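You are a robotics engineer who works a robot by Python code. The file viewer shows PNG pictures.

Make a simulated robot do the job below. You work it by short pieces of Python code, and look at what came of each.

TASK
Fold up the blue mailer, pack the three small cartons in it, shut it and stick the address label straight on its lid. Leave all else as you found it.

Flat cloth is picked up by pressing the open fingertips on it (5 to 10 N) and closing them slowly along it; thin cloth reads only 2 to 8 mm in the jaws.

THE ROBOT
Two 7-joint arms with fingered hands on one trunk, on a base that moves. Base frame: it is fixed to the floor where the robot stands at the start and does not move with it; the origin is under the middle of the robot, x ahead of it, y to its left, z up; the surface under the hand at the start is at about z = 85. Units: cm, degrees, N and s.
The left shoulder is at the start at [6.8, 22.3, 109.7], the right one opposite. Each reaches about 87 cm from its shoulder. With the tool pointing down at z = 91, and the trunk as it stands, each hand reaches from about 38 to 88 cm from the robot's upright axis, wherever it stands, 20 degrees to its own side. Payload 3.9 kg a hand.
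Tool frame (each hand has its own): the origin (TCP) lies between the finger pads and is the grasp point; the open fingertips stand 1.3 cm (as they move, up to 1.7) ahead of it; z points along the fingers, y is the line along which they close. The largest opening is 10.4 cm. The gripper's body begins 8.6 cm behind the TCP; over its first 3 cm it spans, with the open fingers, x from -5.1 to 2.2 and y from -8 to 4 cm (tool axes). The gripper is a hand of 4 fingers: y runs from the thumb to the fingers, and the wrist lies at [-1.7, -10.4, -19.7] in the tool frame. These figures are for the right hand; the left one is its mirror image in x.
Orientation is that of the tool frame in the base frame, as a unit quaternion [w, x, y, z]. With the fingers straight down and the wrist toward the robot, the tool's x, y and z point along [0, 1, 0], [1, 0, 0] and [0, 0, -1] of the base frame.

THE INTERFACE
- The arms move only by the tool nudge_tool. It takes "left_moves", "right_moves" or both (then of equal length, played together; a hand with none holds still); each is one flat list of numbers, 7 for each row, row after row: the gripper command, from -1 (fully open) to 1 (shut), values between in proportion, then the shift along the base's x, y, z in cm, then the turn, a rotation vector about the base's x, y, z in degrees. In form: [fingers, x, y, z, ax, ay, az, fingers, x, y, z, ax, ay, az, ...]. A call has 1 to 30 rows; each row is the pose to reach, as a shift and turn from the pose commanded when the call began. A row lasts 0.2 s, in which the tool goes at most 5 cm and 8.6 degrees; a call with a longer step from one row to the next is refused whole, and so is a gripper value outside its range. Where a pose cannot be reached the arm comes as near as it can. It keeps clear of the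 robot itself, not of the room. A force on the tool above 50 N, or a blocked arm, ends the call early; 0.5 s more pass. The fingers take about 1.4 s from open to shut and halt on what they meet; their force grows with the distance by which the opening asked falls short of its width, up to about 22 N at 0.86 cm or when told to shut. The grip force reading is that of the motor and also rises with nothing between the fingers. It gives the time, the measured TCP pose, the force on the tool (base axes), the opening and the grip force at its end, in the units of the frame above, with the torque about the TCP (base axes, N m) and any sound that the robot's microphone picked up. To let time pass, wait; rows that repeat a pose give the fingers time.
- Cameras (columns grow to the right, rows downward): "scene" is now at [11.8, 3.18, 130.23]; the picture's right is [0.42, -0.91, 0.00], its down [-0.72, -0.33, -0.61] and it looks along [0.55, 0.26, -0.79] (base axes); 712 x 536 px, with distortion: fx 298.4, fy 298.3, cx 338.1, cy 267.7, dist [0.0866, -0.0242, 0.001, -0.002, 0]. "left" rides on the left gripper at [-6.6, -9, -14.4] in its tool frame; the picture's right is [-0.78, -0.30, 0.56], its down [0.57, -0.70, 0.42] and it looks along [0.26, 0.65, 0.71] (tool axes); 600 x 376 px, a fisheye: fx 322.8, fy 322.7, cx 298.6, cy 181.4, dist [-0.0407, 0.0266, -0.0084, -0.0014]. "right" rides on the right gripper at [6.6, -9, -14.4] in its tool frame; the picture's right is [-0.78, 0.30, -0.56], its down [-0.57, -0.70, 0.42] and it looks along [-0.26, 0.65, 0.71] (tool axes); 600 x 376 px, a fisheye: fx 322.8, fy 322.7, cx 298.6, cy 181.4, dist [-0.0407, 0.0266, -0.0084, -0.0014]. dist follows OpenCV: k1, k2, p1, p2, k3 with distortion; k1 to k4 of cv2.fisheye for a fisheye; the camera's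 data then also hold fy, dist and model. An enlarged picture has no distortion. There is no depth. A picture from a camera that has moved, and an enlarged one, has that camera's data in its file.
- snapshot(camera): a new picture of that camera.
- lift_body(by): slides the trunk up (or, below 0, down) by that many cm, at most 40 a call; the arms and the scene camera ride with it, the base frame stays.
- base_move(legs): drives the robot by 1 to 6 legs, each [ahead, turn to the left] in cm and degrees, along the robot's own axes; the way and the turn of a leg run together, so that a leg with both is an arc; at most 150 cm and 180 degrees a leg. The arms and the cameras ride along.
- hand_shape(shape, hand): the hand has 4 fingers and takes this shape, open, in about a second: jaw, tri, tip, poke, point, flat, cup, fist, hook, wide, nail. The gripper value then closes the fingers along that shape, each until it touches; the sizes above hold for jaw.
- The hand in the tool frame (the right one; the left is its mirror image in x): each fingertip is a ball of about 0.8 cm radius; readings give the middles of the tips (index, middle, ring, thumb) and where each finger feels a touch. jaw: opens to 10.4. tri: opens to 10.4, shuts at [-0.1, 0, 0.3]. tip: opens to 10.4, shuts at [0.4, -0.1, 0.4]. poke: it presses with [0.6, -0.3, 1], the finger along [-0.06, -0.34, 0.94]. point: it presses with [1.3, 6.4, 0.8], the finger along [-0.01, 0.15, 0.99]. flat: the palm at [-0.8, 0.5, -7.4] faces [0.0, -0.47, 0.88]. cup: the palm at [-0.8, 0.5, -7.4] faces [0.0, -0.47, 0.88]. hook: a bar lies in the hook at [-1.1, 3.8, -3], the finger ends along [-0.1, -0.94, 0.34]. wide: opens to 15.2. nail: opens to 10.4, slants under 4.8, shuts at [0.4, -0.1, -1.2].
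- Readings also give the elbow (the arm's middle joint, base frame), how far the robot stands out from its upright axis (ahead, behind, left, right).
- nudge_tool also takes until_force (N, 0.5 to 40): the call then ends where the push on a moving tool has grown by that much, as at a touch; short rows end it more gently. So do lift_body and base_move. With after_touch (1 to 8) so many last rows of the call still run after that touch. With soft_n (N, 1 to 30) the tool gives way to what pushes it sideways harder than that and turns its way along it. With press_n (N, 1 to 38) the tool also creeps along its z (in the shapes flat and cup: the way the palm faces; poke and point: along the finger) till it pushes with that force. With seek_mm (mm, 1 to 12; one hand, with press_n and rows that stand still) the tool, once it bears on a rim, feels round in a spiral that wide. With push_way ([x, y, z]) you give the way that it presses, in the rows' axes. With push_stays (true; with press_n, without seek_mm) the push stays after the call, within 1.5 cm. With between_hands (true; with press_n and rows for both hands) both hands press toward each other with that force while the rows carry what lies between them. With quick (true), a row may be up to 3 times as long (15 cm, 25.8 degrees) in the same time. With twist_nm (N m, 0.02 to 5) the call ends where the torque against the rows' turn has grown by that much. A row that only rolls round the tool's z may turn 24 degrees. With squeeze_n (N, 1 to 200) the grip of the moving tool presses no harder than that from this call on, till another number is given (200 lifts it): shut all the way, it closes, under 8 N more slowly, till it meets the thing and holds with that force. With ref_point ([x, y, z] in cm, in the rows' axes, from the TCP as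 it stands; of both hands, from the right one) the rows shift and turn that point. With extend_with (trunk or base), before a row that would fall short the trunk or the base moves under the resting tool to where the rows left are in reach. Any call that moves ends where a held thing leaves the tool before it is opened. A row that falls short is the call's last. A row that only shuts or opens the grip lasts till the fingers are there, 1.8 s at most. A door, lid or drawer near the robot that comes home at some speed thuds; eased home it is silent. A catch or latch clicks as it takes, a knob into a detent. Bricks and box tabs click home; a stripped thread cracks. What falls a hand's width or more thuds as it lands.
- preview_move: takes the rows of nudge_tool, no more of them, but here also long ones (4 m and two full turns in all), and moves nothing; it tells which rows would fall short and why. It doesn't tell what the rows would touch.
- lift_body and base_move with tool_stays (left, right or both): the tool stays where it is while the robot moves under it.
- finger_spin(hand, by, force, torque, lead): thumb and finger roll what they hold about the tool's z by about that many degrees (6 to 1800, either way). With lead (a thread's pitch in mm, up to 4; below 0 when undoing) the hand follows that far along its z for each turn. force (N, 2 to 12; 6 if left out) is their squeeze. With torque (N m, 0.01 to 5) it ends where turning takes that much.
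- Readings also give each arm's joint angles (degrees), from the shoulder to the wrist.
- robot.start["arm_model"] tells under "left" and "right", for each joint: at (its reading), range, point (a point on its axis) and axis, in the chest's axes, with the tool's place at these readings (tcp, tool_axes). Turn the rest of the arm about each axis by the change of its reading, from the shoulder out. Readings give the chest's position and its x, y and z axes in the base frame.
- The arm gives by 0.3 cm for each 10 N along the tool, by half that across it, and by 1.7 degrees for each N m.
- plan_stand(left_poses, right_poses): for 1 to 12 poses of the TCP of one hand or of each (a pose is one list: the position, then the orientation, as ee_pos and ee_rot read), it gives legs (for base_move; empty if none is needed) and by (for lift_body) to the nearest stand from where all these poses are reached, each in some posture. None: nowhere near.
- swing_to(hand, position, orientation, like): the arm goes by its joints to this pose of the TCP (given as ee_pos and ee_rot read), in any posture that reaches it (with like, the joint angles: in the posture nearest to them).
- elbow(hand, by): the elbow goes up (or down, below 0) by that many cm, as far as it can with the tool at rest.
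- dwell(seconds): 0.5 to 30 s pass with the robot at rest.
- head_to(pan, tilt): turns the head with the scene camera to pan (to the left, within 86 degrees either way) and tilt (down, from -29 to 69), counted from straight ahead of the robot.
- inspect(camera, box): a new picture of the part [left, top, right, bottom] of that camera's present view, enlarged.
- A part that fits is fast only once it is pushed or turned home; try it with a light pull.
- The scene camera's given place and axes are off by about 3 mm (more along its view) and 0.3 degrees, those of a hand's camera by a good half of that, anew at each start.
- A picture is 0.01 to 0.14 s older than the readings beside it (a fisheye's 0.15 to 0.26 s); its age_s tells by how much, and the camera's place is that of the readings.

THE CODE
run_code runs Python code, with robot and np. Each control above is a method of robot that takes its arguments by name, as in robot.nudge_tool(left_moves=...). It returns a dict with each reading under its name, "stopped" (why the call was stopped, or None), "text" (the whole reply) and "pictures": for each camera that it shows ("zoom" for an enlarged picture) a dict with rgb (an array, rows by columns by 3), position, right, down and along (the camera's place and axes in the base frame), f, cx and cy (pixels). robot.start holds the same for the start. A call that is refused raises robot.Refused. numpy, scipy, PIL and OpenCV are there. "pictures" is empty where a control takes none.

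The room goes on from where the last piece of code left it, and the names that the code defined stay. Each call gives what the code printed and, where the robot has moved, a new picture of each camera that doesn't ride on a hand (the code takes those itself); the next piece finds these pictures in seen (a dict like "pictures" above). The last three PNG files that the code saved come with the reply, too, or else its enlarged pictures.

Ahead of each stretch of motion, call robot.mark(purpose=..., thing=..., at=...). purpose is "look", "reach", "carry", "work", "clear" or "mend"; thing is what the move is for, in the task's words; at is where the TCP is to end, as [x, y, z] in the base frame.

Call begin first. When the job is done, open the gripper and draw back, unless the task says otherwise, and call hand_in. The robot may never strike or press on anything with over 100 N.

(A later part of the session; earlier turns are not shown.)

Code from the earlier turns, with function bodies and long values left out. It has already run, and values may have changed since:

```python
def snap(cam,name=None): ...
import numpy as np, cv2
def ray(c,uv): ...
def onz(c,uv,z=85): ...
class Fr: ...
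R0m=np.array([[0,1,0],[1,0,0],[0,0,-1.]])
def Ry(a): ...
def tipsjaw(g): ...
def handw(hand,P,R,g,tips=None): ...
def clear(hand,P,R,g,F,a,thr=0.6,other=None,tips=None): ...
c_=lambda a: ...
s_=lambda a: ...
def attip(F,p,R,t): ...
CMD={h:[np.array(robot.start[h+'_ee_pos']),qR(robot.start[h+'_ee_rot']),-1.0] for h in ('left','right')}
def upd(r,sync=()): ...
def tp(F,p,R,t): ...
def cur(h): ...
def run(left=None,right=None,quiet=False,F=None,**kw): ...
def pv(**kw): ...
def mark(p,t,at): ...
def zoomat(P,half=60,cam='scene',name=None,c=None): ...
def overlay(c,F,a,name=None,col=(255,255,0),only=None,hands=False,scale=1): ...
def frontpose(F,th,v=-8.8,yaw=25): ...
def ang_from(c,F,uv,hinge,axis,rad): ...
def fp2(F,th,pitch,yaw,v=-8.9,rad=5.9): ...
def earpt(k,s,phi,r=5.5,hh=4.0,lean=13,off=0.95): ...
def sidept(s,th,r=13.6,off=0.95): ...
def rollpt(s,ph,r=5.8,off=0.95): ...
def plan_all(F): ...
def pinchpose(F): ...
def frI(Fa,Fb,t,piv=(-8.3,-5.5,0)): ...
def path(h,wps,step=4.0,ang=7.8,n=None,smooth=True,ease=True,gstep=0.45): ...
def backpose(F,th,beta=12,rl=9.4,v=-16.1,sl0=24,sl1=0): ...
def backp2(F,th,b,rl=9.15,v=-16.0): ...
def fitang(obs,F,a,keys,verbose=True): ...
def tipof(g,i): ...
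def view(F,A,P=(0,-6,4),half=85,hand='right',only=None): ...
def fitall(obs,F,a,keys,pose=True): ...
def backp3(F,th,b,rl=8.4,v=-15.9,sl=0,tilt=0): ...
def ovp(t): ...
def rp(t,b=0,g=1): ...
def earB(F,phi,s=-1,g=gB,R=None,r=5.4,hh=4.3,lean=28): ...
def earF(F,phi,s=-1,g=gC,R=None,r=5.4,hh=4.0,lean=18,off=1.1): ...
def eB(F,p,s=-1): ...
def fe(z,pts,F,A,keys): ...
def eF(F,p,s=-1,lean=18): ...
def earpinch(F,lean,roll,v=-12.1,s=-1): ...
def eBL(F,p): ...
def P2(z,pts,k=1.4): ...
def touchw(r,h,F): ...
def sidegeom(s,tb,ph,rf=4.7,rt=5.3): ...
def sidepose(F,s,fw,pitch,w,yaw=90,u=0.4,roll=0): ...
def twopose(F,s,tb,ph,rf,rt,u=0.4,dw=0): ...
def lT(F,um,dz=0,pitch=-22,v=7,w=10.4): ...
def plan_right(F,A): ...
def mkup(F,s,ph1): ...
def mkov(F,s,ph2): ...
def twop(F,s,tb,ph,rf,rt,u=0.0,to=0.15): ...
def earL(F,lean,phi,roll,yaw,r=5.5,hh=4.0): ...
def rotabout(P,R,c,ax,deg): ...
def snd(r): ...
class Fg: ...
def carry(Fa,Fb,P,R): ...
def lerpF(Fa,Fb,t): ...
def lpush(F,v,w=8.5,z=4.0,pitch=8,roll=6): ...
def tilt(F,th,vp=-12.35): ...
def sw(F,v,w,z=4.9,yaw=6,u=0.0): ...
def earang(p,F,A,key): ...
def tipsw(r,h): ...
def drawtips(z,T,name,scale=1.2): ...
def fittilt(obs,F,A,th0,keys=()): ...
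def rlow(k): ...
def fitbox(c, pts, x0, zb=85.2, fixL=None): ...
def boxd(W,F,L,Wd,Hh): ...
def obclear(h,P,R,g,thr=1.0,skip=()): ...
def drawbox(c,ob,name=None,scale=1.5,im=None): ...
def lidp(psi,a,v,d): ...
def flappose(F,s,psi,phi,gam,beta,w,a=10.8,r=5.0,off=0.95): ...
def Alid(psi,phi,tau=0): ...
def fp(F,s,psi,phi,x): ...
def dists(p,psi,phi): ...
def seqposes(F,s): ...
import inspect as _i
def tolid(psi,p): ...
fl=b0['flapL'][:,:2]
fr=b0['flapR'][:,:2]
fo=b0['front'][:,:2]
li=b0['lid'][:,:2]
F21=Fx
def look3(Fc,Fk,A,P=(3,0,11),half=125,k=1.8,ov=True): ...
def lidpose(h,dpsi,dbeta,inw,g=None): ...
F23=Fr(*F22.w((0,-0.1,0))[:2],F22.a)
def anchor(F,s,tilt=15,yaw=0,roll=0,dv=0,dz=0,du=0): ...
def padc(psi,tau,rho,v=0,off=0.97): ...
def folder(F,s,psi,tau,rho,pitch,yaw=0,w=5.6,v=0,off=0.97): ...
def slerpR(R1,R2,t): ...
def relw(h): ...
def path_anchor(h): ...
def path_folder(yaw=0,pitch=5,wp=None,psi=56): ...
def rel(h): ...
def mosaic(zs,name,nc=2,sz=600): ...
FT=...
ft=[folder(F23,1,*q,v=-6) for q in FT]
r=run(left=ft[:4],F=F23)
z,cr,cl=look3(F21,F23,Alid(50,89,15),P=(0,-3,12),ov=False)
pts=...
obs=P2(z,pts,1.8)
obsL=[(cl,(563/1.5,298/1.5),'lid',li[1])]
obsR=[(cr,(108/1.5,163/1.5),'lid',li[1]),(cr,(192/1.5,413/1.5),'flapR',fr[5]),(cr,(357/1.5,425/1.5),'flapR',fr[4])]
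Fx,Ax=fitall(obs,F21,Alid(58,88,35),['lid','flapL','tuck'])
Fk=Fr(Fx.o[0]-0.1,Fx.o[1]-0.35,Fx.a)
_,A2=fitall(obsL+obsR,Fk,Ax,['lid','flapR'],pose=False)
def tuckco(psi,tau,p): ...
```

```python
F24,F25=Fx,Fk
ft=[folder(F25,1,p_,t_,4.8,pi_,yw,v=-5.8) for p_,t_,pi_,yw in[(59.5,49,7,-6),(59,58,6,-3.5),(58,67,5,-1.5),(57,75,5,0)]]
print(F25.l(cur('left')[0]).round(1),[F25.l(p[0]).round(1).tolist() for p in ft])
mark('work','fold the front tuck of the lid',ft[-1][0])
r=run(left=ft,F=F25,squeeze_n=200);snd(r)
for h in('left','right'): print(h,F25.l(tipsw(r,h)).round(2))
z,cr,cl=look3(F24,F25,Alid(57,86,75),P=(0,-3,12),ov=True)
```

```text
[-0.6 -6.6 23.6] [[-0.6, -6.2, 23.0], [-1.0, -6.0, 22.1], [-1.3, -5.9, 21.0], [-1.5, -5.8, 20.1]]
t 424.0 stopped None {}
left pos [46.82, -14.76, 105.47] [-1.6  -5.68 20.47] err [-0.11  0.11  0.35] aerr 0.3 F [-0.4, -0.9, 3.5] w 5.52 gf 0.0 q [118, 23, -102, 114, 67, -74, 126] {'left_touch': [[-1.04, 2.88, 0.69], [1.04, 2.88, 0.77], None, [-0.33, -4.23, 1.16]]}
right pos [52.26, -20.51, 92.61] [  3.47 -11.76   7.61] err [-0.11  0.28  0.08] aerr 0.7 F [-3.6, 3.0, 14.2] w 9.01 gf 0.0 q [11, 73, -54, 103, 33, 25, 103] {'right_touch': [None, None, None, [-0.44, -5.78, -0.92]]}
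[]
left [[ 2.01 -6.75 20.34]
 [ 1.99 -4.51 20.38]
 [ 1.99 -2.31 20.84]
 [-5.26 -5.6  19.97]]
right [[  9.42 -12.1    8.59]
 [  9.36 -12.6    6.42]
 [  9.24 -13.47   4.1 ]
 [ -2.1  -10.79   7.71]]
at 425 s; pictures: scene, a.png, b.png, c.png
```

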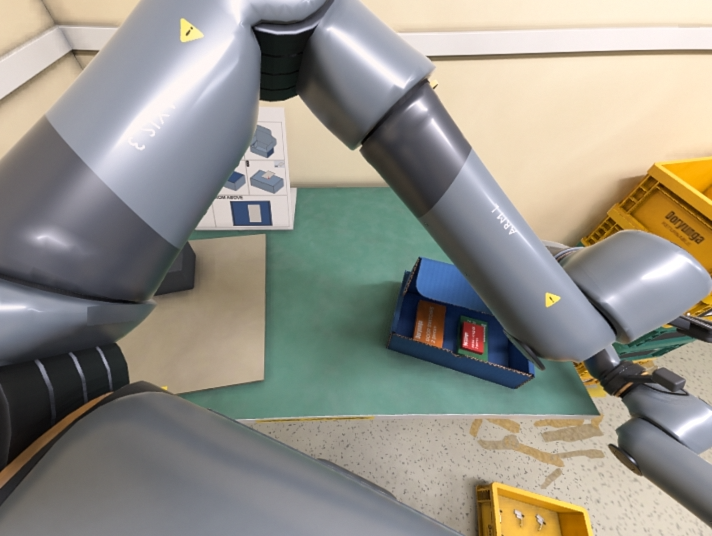

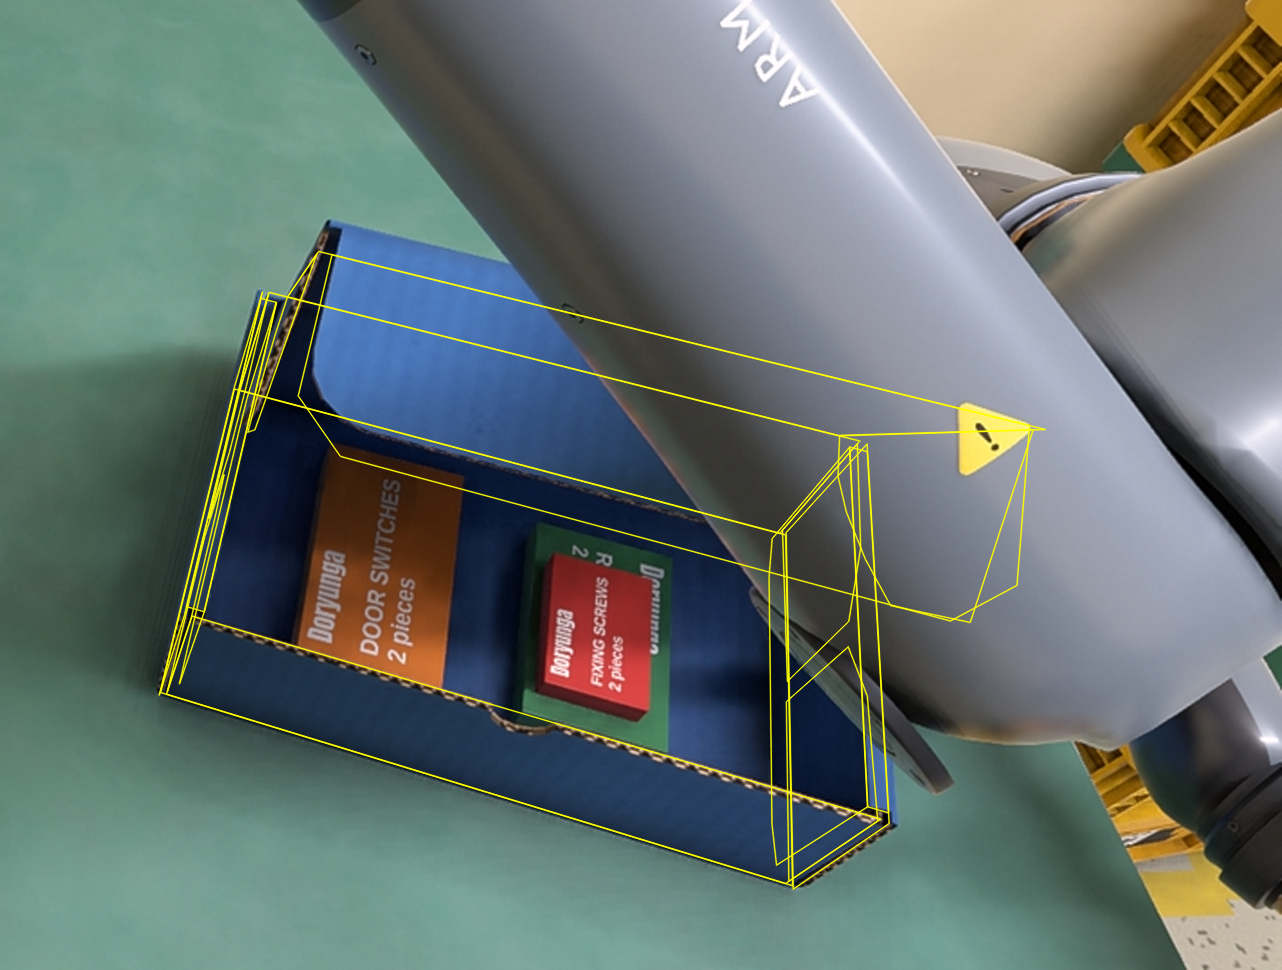

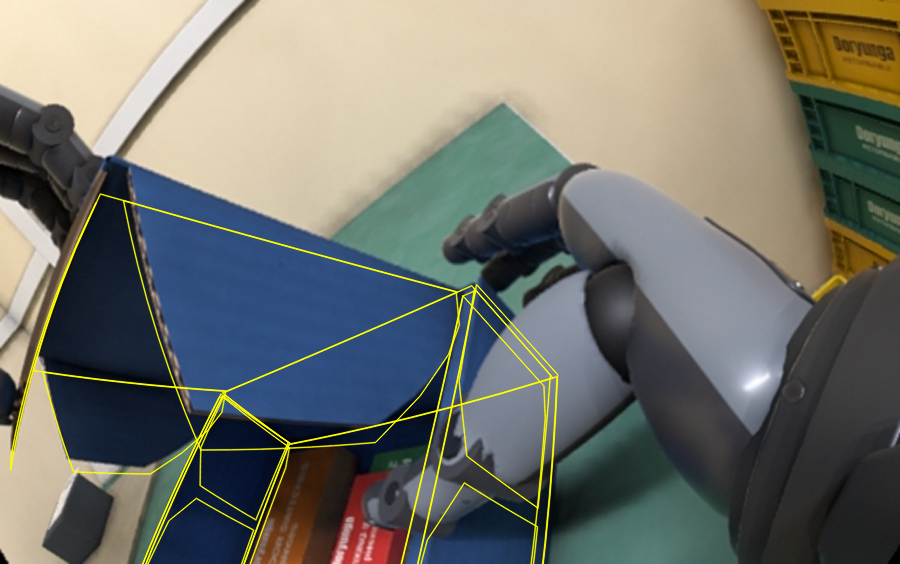

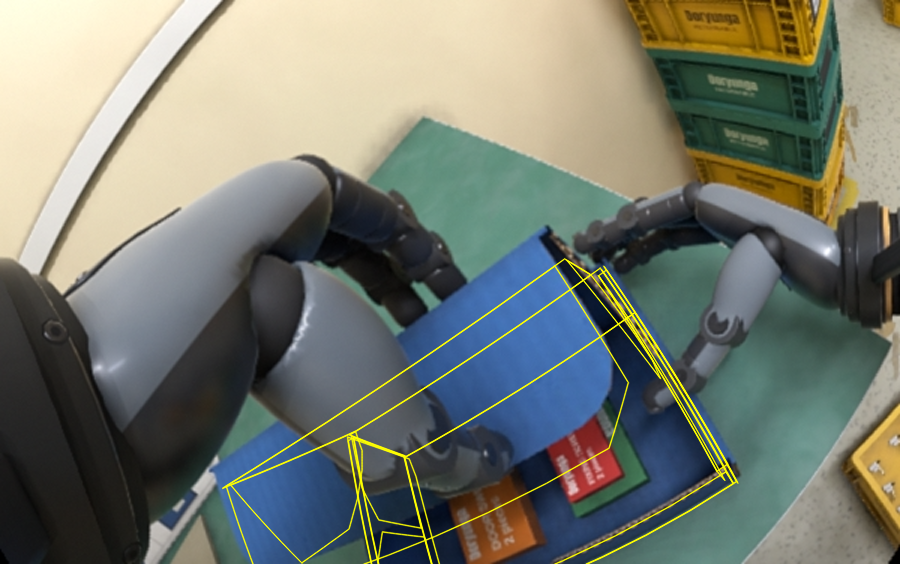

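```python
upd(r,('right',));CMD['right'][0]=CMD['right'][0]-[0,0,0.8]
def backstop(F,yaw,v,u=9.15,zz=7.1):
    R=anchor(F,-1,15,yaw=-yaw)[1];return attip(F,(u,v,zz),R,tipof(-1,1)),R,-1
bs=[backstop(F25,*q) for q in[(-8,-12.6,9.5,7.2),(-1,-12.0,9.55,7.3),(6.5,-11.1,9.5,7.3),(14,-10.1,9.4,7.1),(20,-9.3,9.15,7.0)]]
for p in bs: print(F25.l(p[0]+(p[1]@tipsjaw(-1).T).T).round(1).tolist(),clear('right',*p,F25,Alid(60,85,80),0.4,other=handw('left',*cur('left'))))
print(clear('right',*bs[-1],F25,Alid(20,90,103),0.6),clear('right',*bs[-1],F25,Alid(0,90,90),0.6))
pv(right=bs)
def corner(F,psi,tau,rho,af,v=-5.8,ot=1.0,of=0.88):
    T=padc(psi,tau,rho,v,ot);Fg_=lidp(psi,af,v,-of);d=Fg_-T;L=np.linalg.norm(d)
    g=1-2*(L-1.7)/(11.95-1.7);t=tipsjaw(g);dd=(t[0]+t[1])/2-t[3]
    pitch=np.degrees(np.arctan2(d[2],d[0]))+np.degrees(np.arctan2(dd[2],dd[1]))
    R=F.R@Ry(-pitch)@R0m
    return attip(F,T,R,t[3]*[-1,1,1]),R,g,pitch
CQ=[(59,82,5.6,14.1),(55,87,5.4,13.7),(50,92,5.1,13.1),(44,98,4.9,12.6),(38,102,4.7,12.3),(32,105,4.5,12.2),(26,106,4.4,12.2),(20,105,4.0,12.2),(14,100,2.6,12.0),(8,95,1.1,11.5)]
print(F25.l(cur('left')[0]).round(1),cur('left')[2])
for q in CQ:
    p=corner(F25,*q);print(q,F25.l(p[0]).round(1),'g %.2f pitch %.0f'%p[2:],clear('left',*p[:3],F25,Alid(q[0],90,q[1]),0.4,other=handw('right',*bs[-1])))
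pv(left=[corner(F25,*q)[:3] for q in CQ])
```

```text
[[9.5, -12.1, 9.4], [9.5, -12.6, 7.2], [9.4, -13.6, 5.0], [-2.4, -10.9, 8.3]] ['sideR/thumbM 0.2', 'spineR/thumb 0.2', 'innerR/thumb 0.2']
[[9.5, -11.5, 9.5], [9.5, -12.0, 7.3], [9.5, -13.0, 5.1], [-2.4, -11.8, 8.4]] ['sideR/thumb 0.2', 'spineR/thumb 0.2', 'innerR/thumb 0.2']
[[9.3, -10.6, 9.5], [9.5, -11.1, 7.3], [9.6, -12.1, 5.1], [-2.4, -12.5, 8.4]] ['back/middleM 0.2', 'earBR/middleM 0.2', 'sideR/thumb 0.2', 'spineR/thumb 0.2']
[[9.2, -9.6, 9.3], [9.4, -10.1, 7.1], [9.6, -11.1, 4.9], [-2.2, -13.0, 8.2]] ['back/middleM 0.1', 'lid/middleM 0.2', 'earBR/middleM 0.1', 'flapR/middleM 0.2', 'sideR/middleM 0.1', 'spineR/thumb 0.3']
[[8.9, -8.9, 9.2], [9.2, -9.3, 7.0], [9.5, -10.2, 4.8], [-2.1, -13.4, 8.1]] ['back/middleM -0.0', 'lid/middleM 0.0', 'earBR/middleM 0.1', 'flapR/middleM 0.1', 'sideR/middleM 0.0']
['back/middleM -0.0', 'lid/middleM 0.0', 'earBR/middleM 0.1', 'flapR/middleM 0.1', 'sideR/middleM 0.0', 'spineR/middleM 0.4', 'innerR/middleM 0.4'] ['back/middleM -0.0', 'lid/middleM 0.0', 'earBR/middleM 0.1', 'flapR/middleM 0.1', 'sideR/middleM 0.0', 'spineR/middleM 0.4', 'innerR/middleM 0.4']
right 5 ['every row is in reach']
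[-1.5 -5.8 20.1] -0.07692307692307687
(59, 82, 5.6, 14.1) [-1.9 -5.8 19.8] g -0.02 pitch 8 ['lid/index -0.0', 'tuck/thumb 0.1']
(55, 87, 5.4, 13.7) [-2.5 -5.8 18.8] g -0.00 pitch 12 ['lid/index -0.0', 'tuck/thumb 0.1']
(50, 92, 5.1, 13.1) [-3.  -5.8 17.5] g 0.02 pitch 15 ['lid/index -0.0', 'tuck/thumb 0.1']
(44, 98, 4.9, 12.6) [-3.6 -5.8 16. ] g 0.05 pitch 21 ['lid/index -0.0', 'tuck/thumb 0.1']
(38, 102, 4.7, 12.3) [-4.1 -5.8 14.6] g 0.08 pitch 26 ['lid/index -0.0', 'tuck/thumb 0.1']
(32, 105, 4.5, 12.2) [-4.6 -5.8 13.3] g 0.13 pitch 32 ['lid/index -0.0', 'tuck/thumb 0.1']
(26, 106, 4.4, 12.2) [-5.1 -5.8 12. ] g 0.15 pitch 38 ['lid/index -0.0', 'tuck/thumb 0.1']
(20, 105, 4.0, 12.2) [-5.5 -5.8 10.8] g 0.20 pitch 41 ['lid/index -0.0', 'tuck/thumb 0.1']
(14, 100, 2.6, 12.0) [-5.8 -5.8 10.1] g 0.31 pitch 31 ['front/thumb 0.3', 'lid/index -0.0', 'tuck/thumb 0.1']
(8, 95, 1.1, 11.5) [-5.7 -5.8  9.5] g 0.34 pitch 18 ['front/thumb 0.2', 'lid/middle -0.0', 'tuck/thumb 0.1']
left 10 ['every row is in reach']
at 428 s; pictures: scene
```

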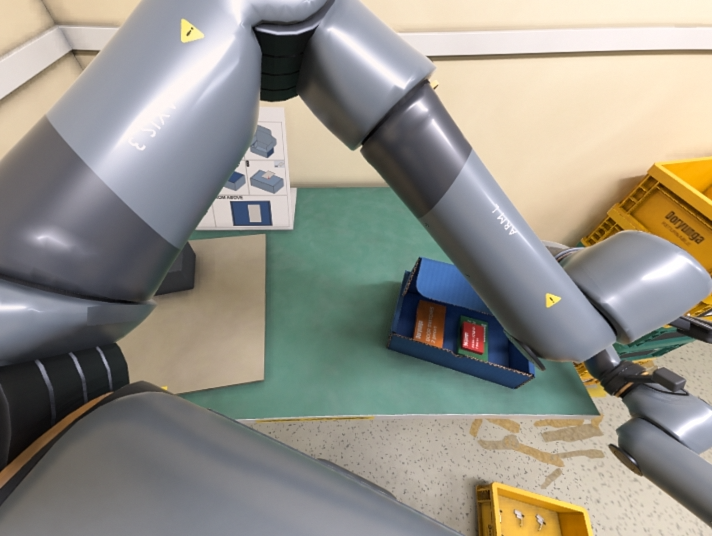

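```python
mark('reach','back wall of the mailer, to steady it',bs[-1][0])
r=run(right=bs,F=F25)
for h in('left','right'): print(h,F25.l(tipsw(r,h)).round(2))
z,cr,cl=look3(F24,F25,Alid(60.5,85,80),P=(0,-3,12),ov=True)
```

```text
t 429.8 stopped None {}
left pos [46.92, -14.94, 105.47] [-1.51 -5.87 20.47] err [-0.01 -0.07  0.35] aerr 0.3 F [0.0, -0.3, 3.4] w 5.93 gf 2.5 q [118, 23, -102, 114, 67, -74, 126] {'left_touch': [[-1.07, 2.9, 0.73], None, None, [-0.36, -3.99, 1.33]]}
right pos [52.45, -20.23, 93.45] [  3.68 -11.5    8.45] err [ 0.13 -0.04  0.28] aerr 1.0 F [-0.5, 0.4, -0.7] w 10.14 gf 0.1 q [39, 67, -80, 74, 8, 60, 126] {}
left [[ 2.04 -6.86 20.35]
 [ 2.08 -4.69 20.38]
 [ 2.08 -2.5  20.84]
 [-5.15 -5.94 19.79]]
right [[  9.01  -8.91   9.6 ]
 [  9.27  -9.36   7.43]
 [  9.65 -10.16   5.12]
 [ -2.02 -13.5    8.36]]
at 430 s; pictures: scene, a.png, b.png, c.png
```

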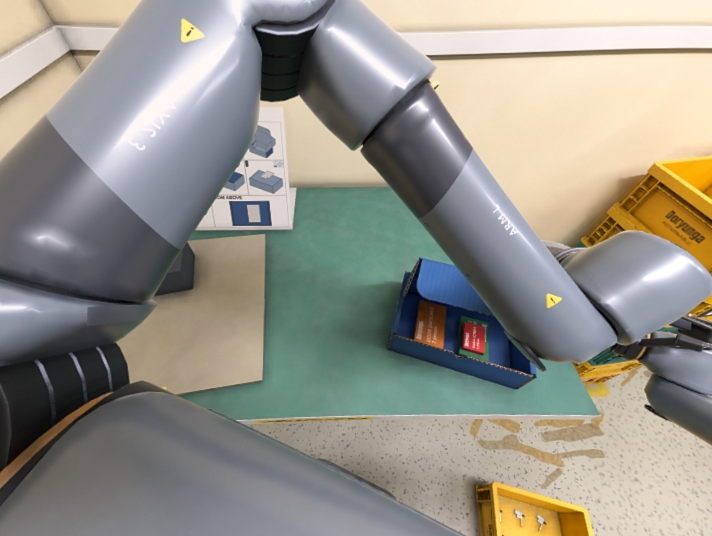

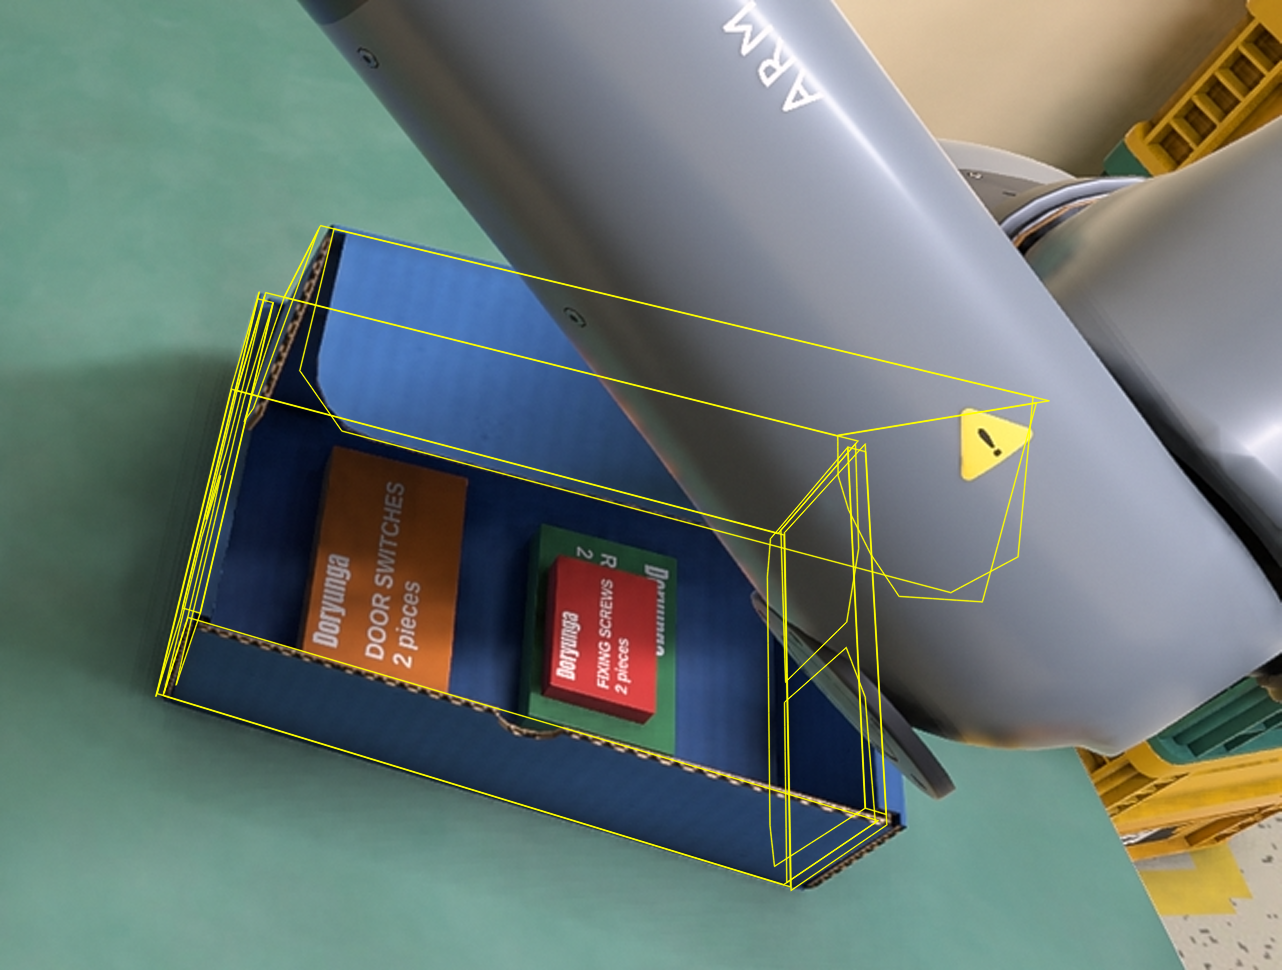

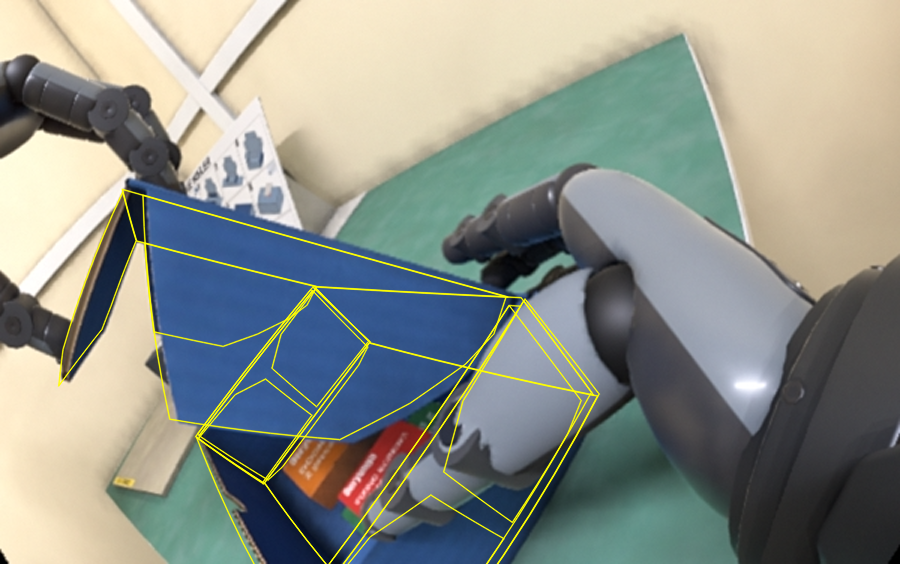

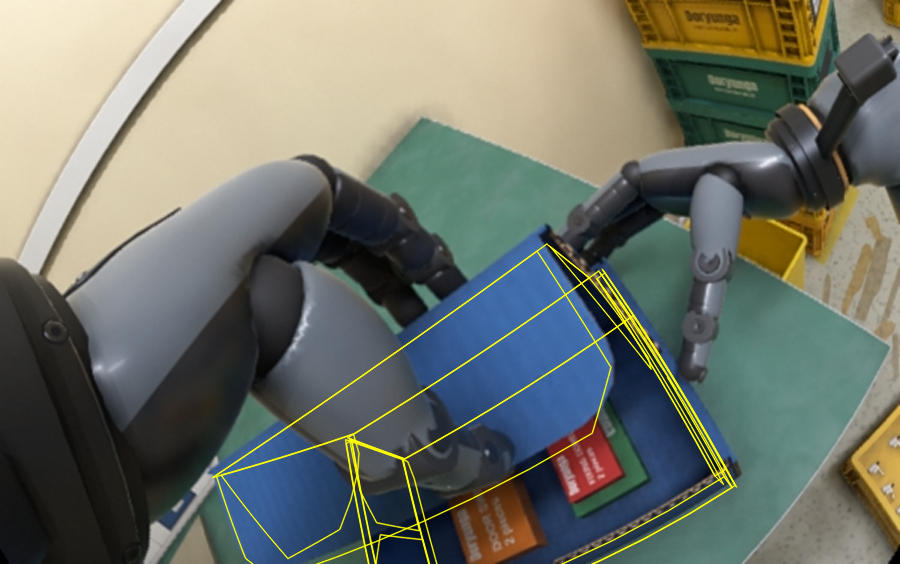

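```python
F24=Fr(*F24.w((0,-0.35,0))[:2],F24.a);F25=Fr(*F25.w((0,-0.35,0))[:2],F25.a)
G0=cur('left')[2]
def corner(F,psi,tau,rho,v=-5.5,ot=1.0,of=0.88,g=G0):
    t=tipsjaw(g);dd=(t[0]+t[1])/2-t[3];L=np.hypot(dd[1],dd[2])
    T=padc(psi,tau,rho,v,ot);a,_,d=tolid(psi,T);af=a-np.sqrt(L*L-(d+of)**2)
    D=lidp(psi,af,v,-of)-T
    pitch=np.degrees(np.arctan2(D[2],D[0]))+np.degrees(np.arctan2(dd[2],dd[1]))
    R=F.R@Ry(-pitch)@R0m
    return attip(F,T,R,t[3]*[-1,1,1]),R,g,pitch,af
CQ=[(58.5,82,5.6),(55,86,5.4),(50,91,5.1),(44,97,4.9),(38,101,4.7),(32,104.5,4.5)]
for q in CQ:
    p=corner(F25,*q);print(q,F25.l(p[0]).round(1),'g %.2f pitch %.0f af %.1f'%p[2:],clear('left',*p[:3],F25,Alid(q[0],90,q[1]),0.4,other=handw('right',*cur('right'))))
cq=[corner(F25,*q)[:3] for q in CQ]
mark('work','shut the lid, tuck behind the front wall',cq[-1][0])
r=run(left=cq,F=F25);snd(r)
for h in('left','right'): print(h,F25.l(tipsw(r,h)).round(2))
z,cr,cl=look3(F24,F25,Alid(32,89,104),P=(-1,-1,9),half=100,ov=True)
```

```text
(58.5, 82, 5.6) [-1.8 -5.5 19.5] g -0.08 pitch 3 af 13.5 ['lid/index -0.0', 'tuck/thumb 0.1']
(55, 86, 5.4) [-2.2 -5.5 18.5] g -0.08 pitch 6 af 12.9 ['lid/index -0.0', 'tuck/thumb 0.1']
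(50, 91, 5.1) [-2.7 -5.5 17.1] g -0.08 pitch 8 af 12.1 ['lid/index -0.0', 'tuck/thumb 0.1']
(44, 97, 4.9) [-3.1 -5.5 15.6] g -0.08 pitch 12 af 11.4 ['lid/index -0.0', 'tuck/thumb 0.1']
(38, 101, 4.7) [-3.5 -5.5 14.2] g -0.08 pitch 15 af 10.9 ['lid/index -0.0', 'tuck/thumb 0.1']
(32, 104.5, 4.5) [-3.8 -5.5 12.8] g -0.08 pitch 19 af 10.4 ['lid/index -0.0', 'tuck/thumb 0.1']
t 431.5 stopped None {}
left pos [44.44, -15.11, 98.18] [-4.   -5.53 13.18] err [-0.2  -0.05  0.35] aerr 0.2 F [-3.4, -0.9, 5.2] w 5.62 gf 1.0 q [114, 9, -113, 115, 50, -84, 146] {'left_touch': [[-0.97, 2.92, 0.81], [0.91, 3.06, 1.15], None, [-0.01, -3.61, 0.74]]}
right pos [52.43, -20.25, 93.49] [  3.65 -11.16   8.49] err [ 0.11 -0.06  0.32] aerr 1.0 F [1.0, 0.2, -0.3] w 10.14 gf 0.1 q [39, 67, -80, 73, 8, 60, 126] {'right_touch': [None, [-1.07, 5.57, 0.67], None, None]}
[]
left [[-0.67 -6.44 13.91]
 [-0.69 -4.46 13.89]
 [-0.84 -2.34 14.34]
 [-7.81 -5.48 11.64]]
right [[  9.    -8.6    9.65]
 [  9.42  -8.98   7.4 ]
 [  9.64  -9.85   5.17]
 [ -2.05 -13.15   8.39]]
at 432 s; pictures: scene, a.png, b.png, c.png
```

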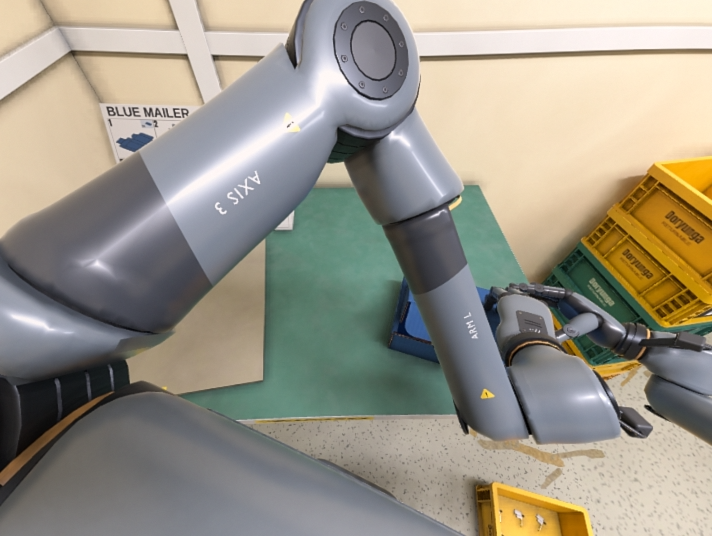

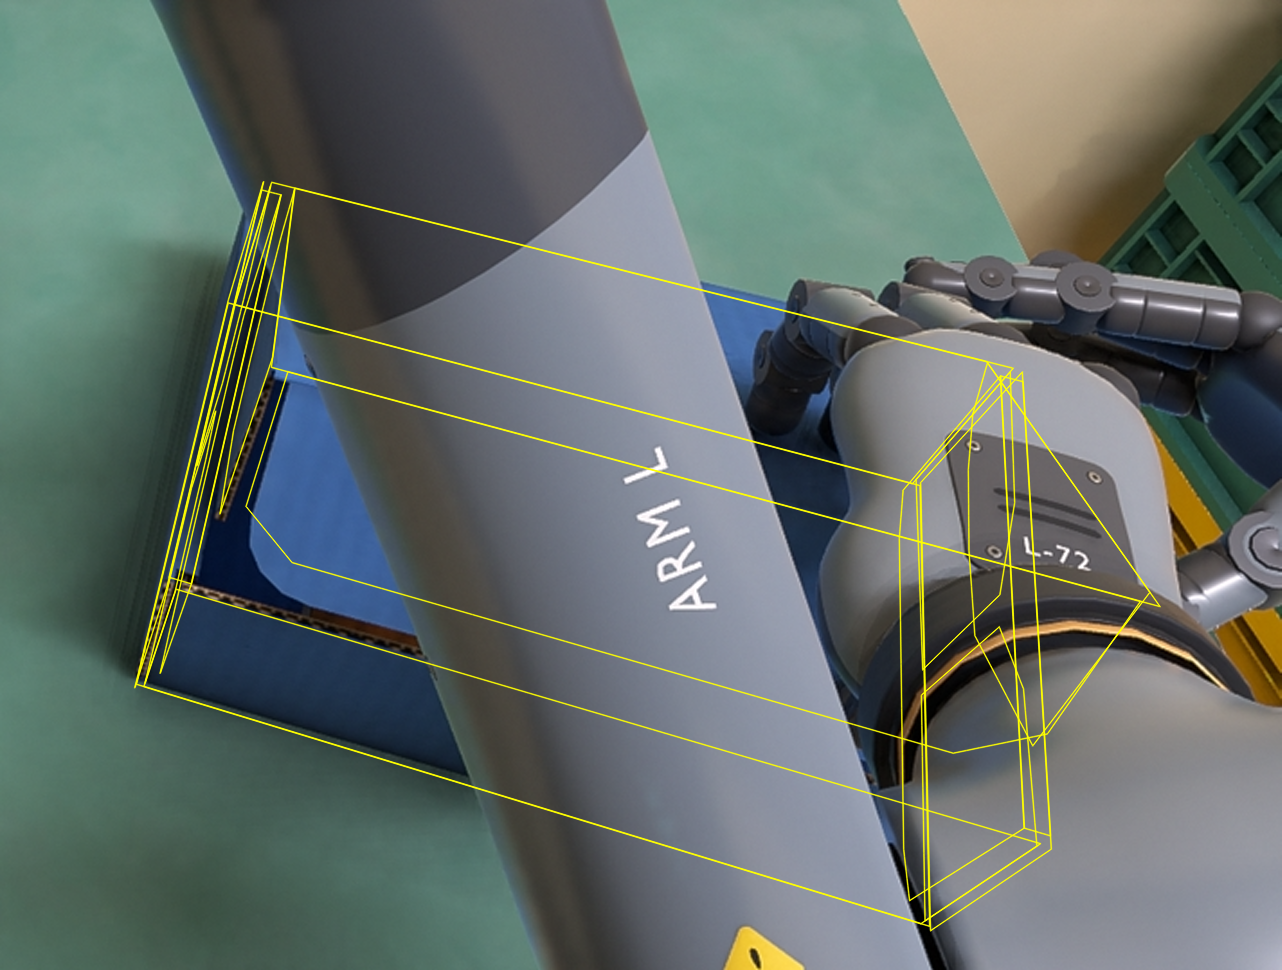

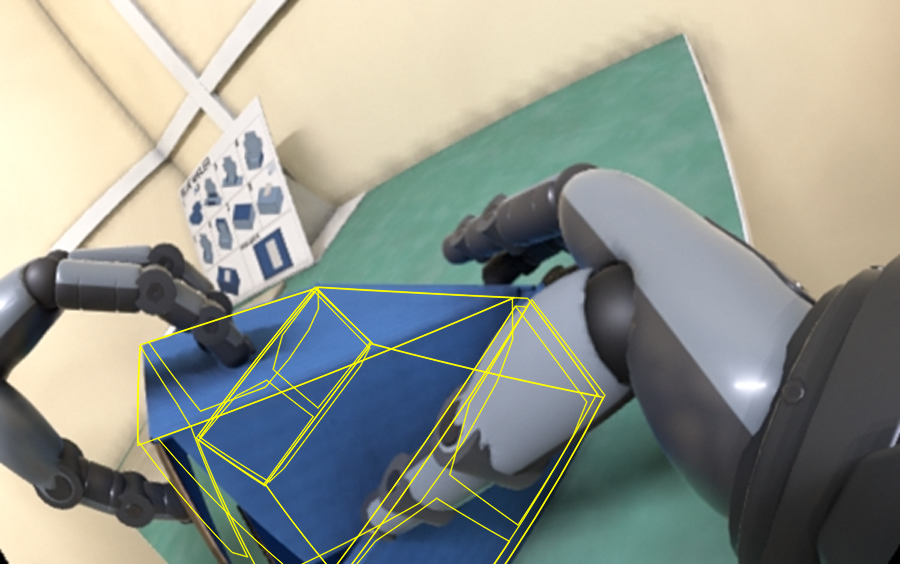

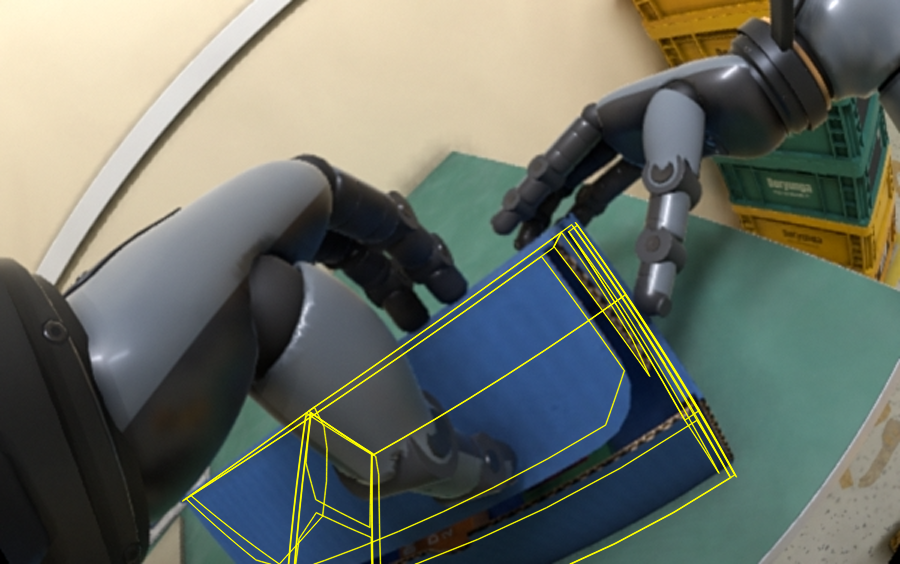

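```python
def onv(c,uv,F,v):
    o=F.l(np.array(c['position']));d=F.R.T@ray(c,uv)[-1] if isinstance(ray(c,uv),tuple) else F.R.T@np.ravel(ray(c,uv))
    return o+d*(v-o[1])/d[1]
zr=zoomat(F25.w((-5.5,-10.7,13)),55,cam='right',c=cr);zl=zoomat(F25.w((-7,-9,9)),70,cam='left',c=cl);zs=zoomat(F24.w((-7,9.5,9)),22,c=snap('scene'))
mosaic([zr,zl,zs,zs],'a.png')
print(F25.l(np.array(cr['position'])),F25.l(np.array(cl['position'])))
```

```text
[ -0.72746705 -25.69787212  18.42      ] [-17.21664943 -12.11503868  23.83      ]
at 432 s; pictures: a.png
```

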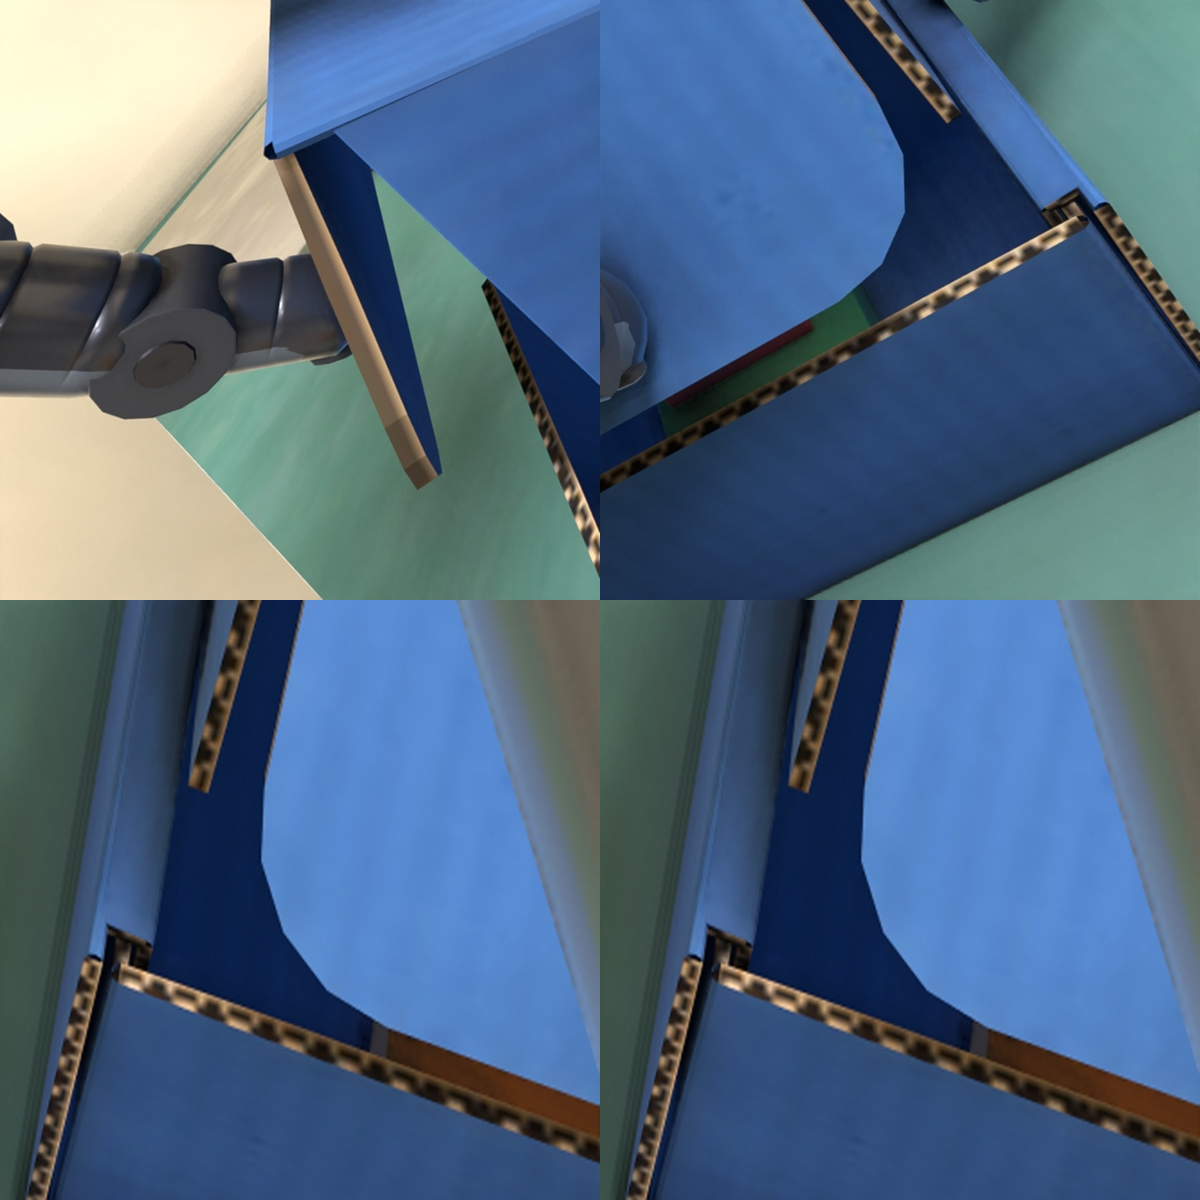

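```python
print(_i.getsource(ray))
def ray2(c,uv,F):
    o=F.l(np.array(c['position']));p=F.l(onz(c,uv,80.));d=p-o;return o[[0,2]],d[[0,2]]/np.linalg.norm(d[[0,2]])
def tri2(F,a,b):
    (o1,d1),(o2,d2)=ray2(*a,F),ray2(*b,F);t=np.linalg.solve(np.c_[d1,-d2],o2-o1);return (o1+t[0]*d1).round(2)
print('tip outer',tri2(F25,(zr,(420,488)),(zl,(150,347))),'tip inner (r cam)',tri2(F25,(zr,(441,472)),(zl,(150,347))))
print('wall top inner',tri2(F25,(zr,(560,440)),(zl,(200,363))),'outer',tri2(F25,(zr,(545,447)),(zl,(207,377))))
def atv(c,uv,F,v):
    o=F.l(np.array(c['position']));d=F.l(onz(c,uv,80.))-o;return (o+d*(v-o[1])/d[1]).round(2)
print('crease',atv(zr,(266,152),F25,-11.15),'tuck edge',atv(zr,(272,162),F25,-10.7),atv(zr,(386,428),F25,-10.7),atv(zr,(420,488),F25,-9.3))
```

```text
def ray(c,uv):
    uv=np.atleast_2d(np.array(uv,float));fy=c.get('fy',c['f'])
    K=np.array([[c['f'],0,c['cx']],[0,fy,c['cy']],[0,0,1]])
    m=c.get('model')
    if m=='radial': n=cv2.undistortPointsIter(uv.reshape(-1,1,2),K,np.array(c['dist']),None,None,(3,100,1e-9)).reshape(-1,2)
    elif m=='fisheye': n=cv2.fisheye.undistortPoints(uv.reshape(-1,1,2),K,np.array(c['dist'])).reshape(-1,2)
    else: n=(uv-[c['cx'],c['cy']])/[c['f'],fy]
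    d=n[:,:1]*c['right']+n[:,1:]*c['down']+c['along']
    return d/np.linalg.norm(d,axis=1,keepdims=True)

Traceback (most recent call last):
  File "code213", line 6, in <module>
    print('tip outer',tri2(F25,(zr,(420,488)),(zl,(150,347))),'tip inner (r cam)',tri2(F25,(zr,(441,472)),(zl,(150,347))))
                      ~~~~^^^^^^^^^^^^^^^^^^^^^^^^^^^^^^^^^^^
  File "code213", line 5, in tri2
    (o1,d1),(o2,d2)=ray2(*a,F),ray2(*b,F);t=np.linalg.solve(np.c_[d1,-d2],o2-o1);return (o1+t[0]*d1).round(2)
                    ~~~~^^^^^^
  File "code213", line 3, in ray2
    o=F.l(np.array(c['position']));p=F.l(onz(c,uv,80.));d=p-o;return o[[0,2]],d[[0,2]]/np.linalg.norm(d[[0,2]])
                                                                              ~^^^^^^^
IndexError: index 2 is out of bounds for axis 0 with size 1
at 432 s; pictures: none, as the robot has not moved
```

```python
def ray2(c,uv,F):
    o=F.l(np.array(c['position']));d=F.R.T@ray(c,uv)[0];return o[[0,2]],d[[0,2]]/np.linalg.norm(d[[0,2]])
def atv(c,uv,F,v):
    o=F.l(np.array(c['position']));d=F.R.T@ray(c,uv)[0];return (o+d*(v-o[1])/d[1]).round(2)
print('tip outer',tri2(F25,(zr,(420,488)),(zl,(150,347))),'tip inner (r cam)',tri2(F25,(zr,(441,472)),(zl,(150,347))))
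print('wall top inner',tri2(F25,(zr,(560,440)),(zl,(200,363))),'outer',tri2(F25,(zr,(545,447)),(zl,(207,377))))
print('crease',atv(zr,(266,152),F25,-11.15),'tuck edge',atv(zr,(272,162),F25,-10.7),atv(zr,(386,428),F25,-10.7),atv(zr,(420,488),F25,-9.3))
```

```text
tip outer [-7.94  9.55] tip inner (r cam) [-7.76  9.28]
wall top inner [-7.08  7.16] outer [-7.37  7.18]
crease [ -4.5  -11.15  15.29] tuck edge [ -4.68 -10.7   15.05] [ -6.8  -10.7   11.37] [-7.89 -9.3   9.61]
at 432 s; pictures: none, as the robot has not moved
```

```python
F26=Fr(*F25.w((0.45,0,0))[:2],F25.a)
def cor2(psi,tau,rho,off=(0.3,0,-0.35)):
    p=corner(F26,psi,tau,rho);return p[0]+F26.R@np.array(off),p[1],p[2]
cq=[cor2(*q) for q in[(30.3,96,4.55),(29.7,102,4.45),(28.5,106,4.35)]]
print(F26.l(cur('left')[0]).round(2),[F26.l(p[0]).round(2).tolist() for p in cq])
r=run(left=cq,F=F26);snd(r)
for h in('left','right'): print(h,F26.l(tipsw(r,h)).round(2))
cr=snap('right');cl=snap('left')
zr=zoomat(F26.w((-6,-10.7,11.5)),55,cam='right',c=cr);zl=zoomat(F26.w((-7,-9,9)),70,cam='left',c=cl);S=snap('scene');zs=zoomat(F24.w((-7,9.5,9)),22,c=S);zs2=zoomat(F24.w((0,0,9)),90,c=S)
mosaic([zr,zl,zs,zs2],'a.png')
```

```text
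[-4.24 -5.5  12.83] [[-4.25, -5.5, 12.47], [-3.85, -5.5, 12.11], [-3.61, -5.5, 11.74]]
t 432.6 stopped None {}
left pos [44.94, -15.2, 97.24] [-3.95 -5.65 12.24] err [-0.33 -0.17  0.5 ] aerr 0.4 F [-4.4, 0.1, 5.2] w 5.67 gf 1.4 q [110, 8, -113, 113, 46, -87, 145] {'left_touch': [[-0.98, 2.93, 0.84], [0.96, 3.2, 1.21], None, [0.09, -3.61, 0.76]]}
right pos [52.42, -20.25, 93.44] [  3.19 -11.16   8.44] err [ 0.1  -0.06  0.27] aerr 1.0 F [3.2, 0.3, 0.3] w 10.14 gf 0.0 q [39, 67, -80, 74, 8, 60, 126] {'right_touch': [None, [-1.13, 5.5, 0.58], None, None]}
[]
left [[-0.66 -6.57 13.07]
 [-0.66 -4.59 13.05]
 [-0.82 -2.47 13.5 ]
 [-7.72 -5.58 10.58]]
right [[  8.54  -8.59   9.6 ]
 [  8.96  -8.98   7.35]
 [  9.18  -9.85   5.12]
 [ -2.51 -13.15   8.34]]
at 433 s; pictures: scene, a.png
```

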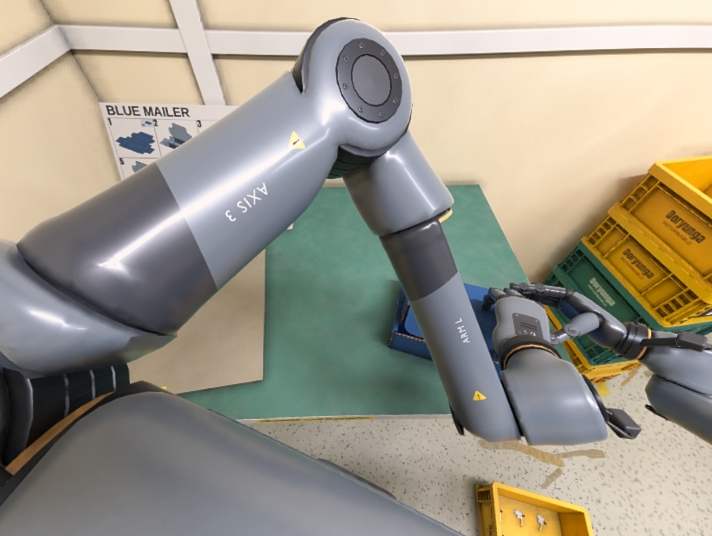

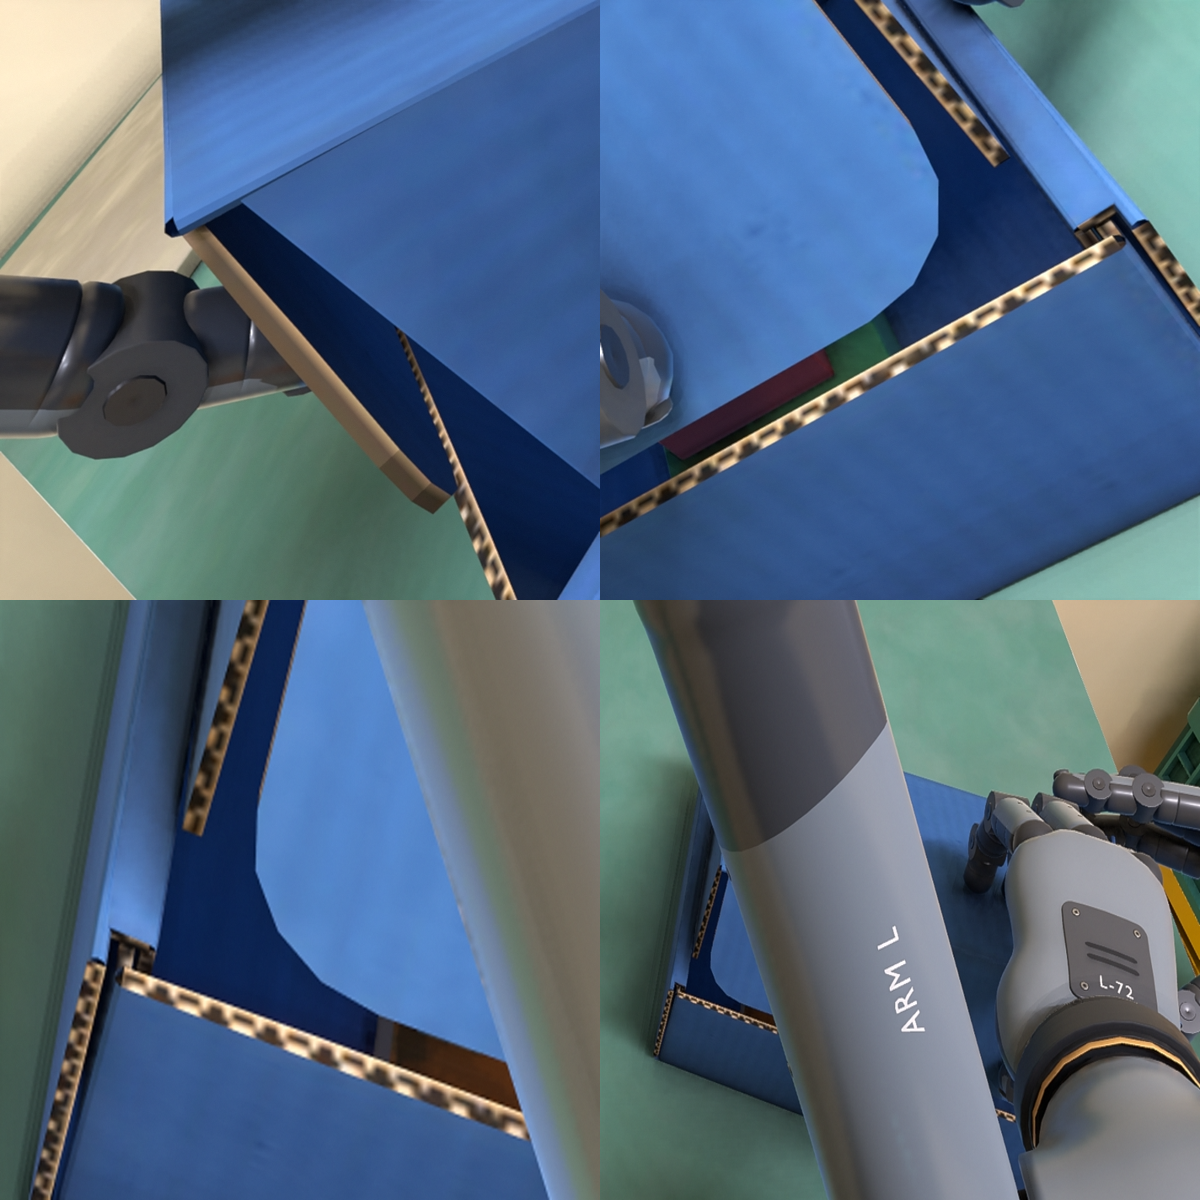

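```python
print('tip outer',tri2(F26,(zr,(433,513)),(zl,(170,375))))
print('wall top inner',tri2(F26,(zr,(494,545)),(zl,(230,392))),'outer',tri2(F26,(zr,(480,552)),(zl,(237,408))))
print('crease',atv(zr,(165,228),F26,-11.15),'tuck edge',atv(zr,(185,238),F26,-10.7),atv(zr,(380,467),F26,-10.7),atv(zr,(433,513),F26,-9.3))
print(F26.l(cur('left')[0]))
```

```text
tip outer [-7.49  8.23]
wall top inner [-7.48  7.15] outer [-7.73  7.11]
crease [ -5.33 -11.15  14.57] tuck edge [ -5.45 -10.7   14.19] [ -6.7  -10.7   10.22] [-7.46 -9.3   8.29]
[-3.61348572 -5.5        11.73827938]
at 433 s; pictures: none, as the robot has not moved
```

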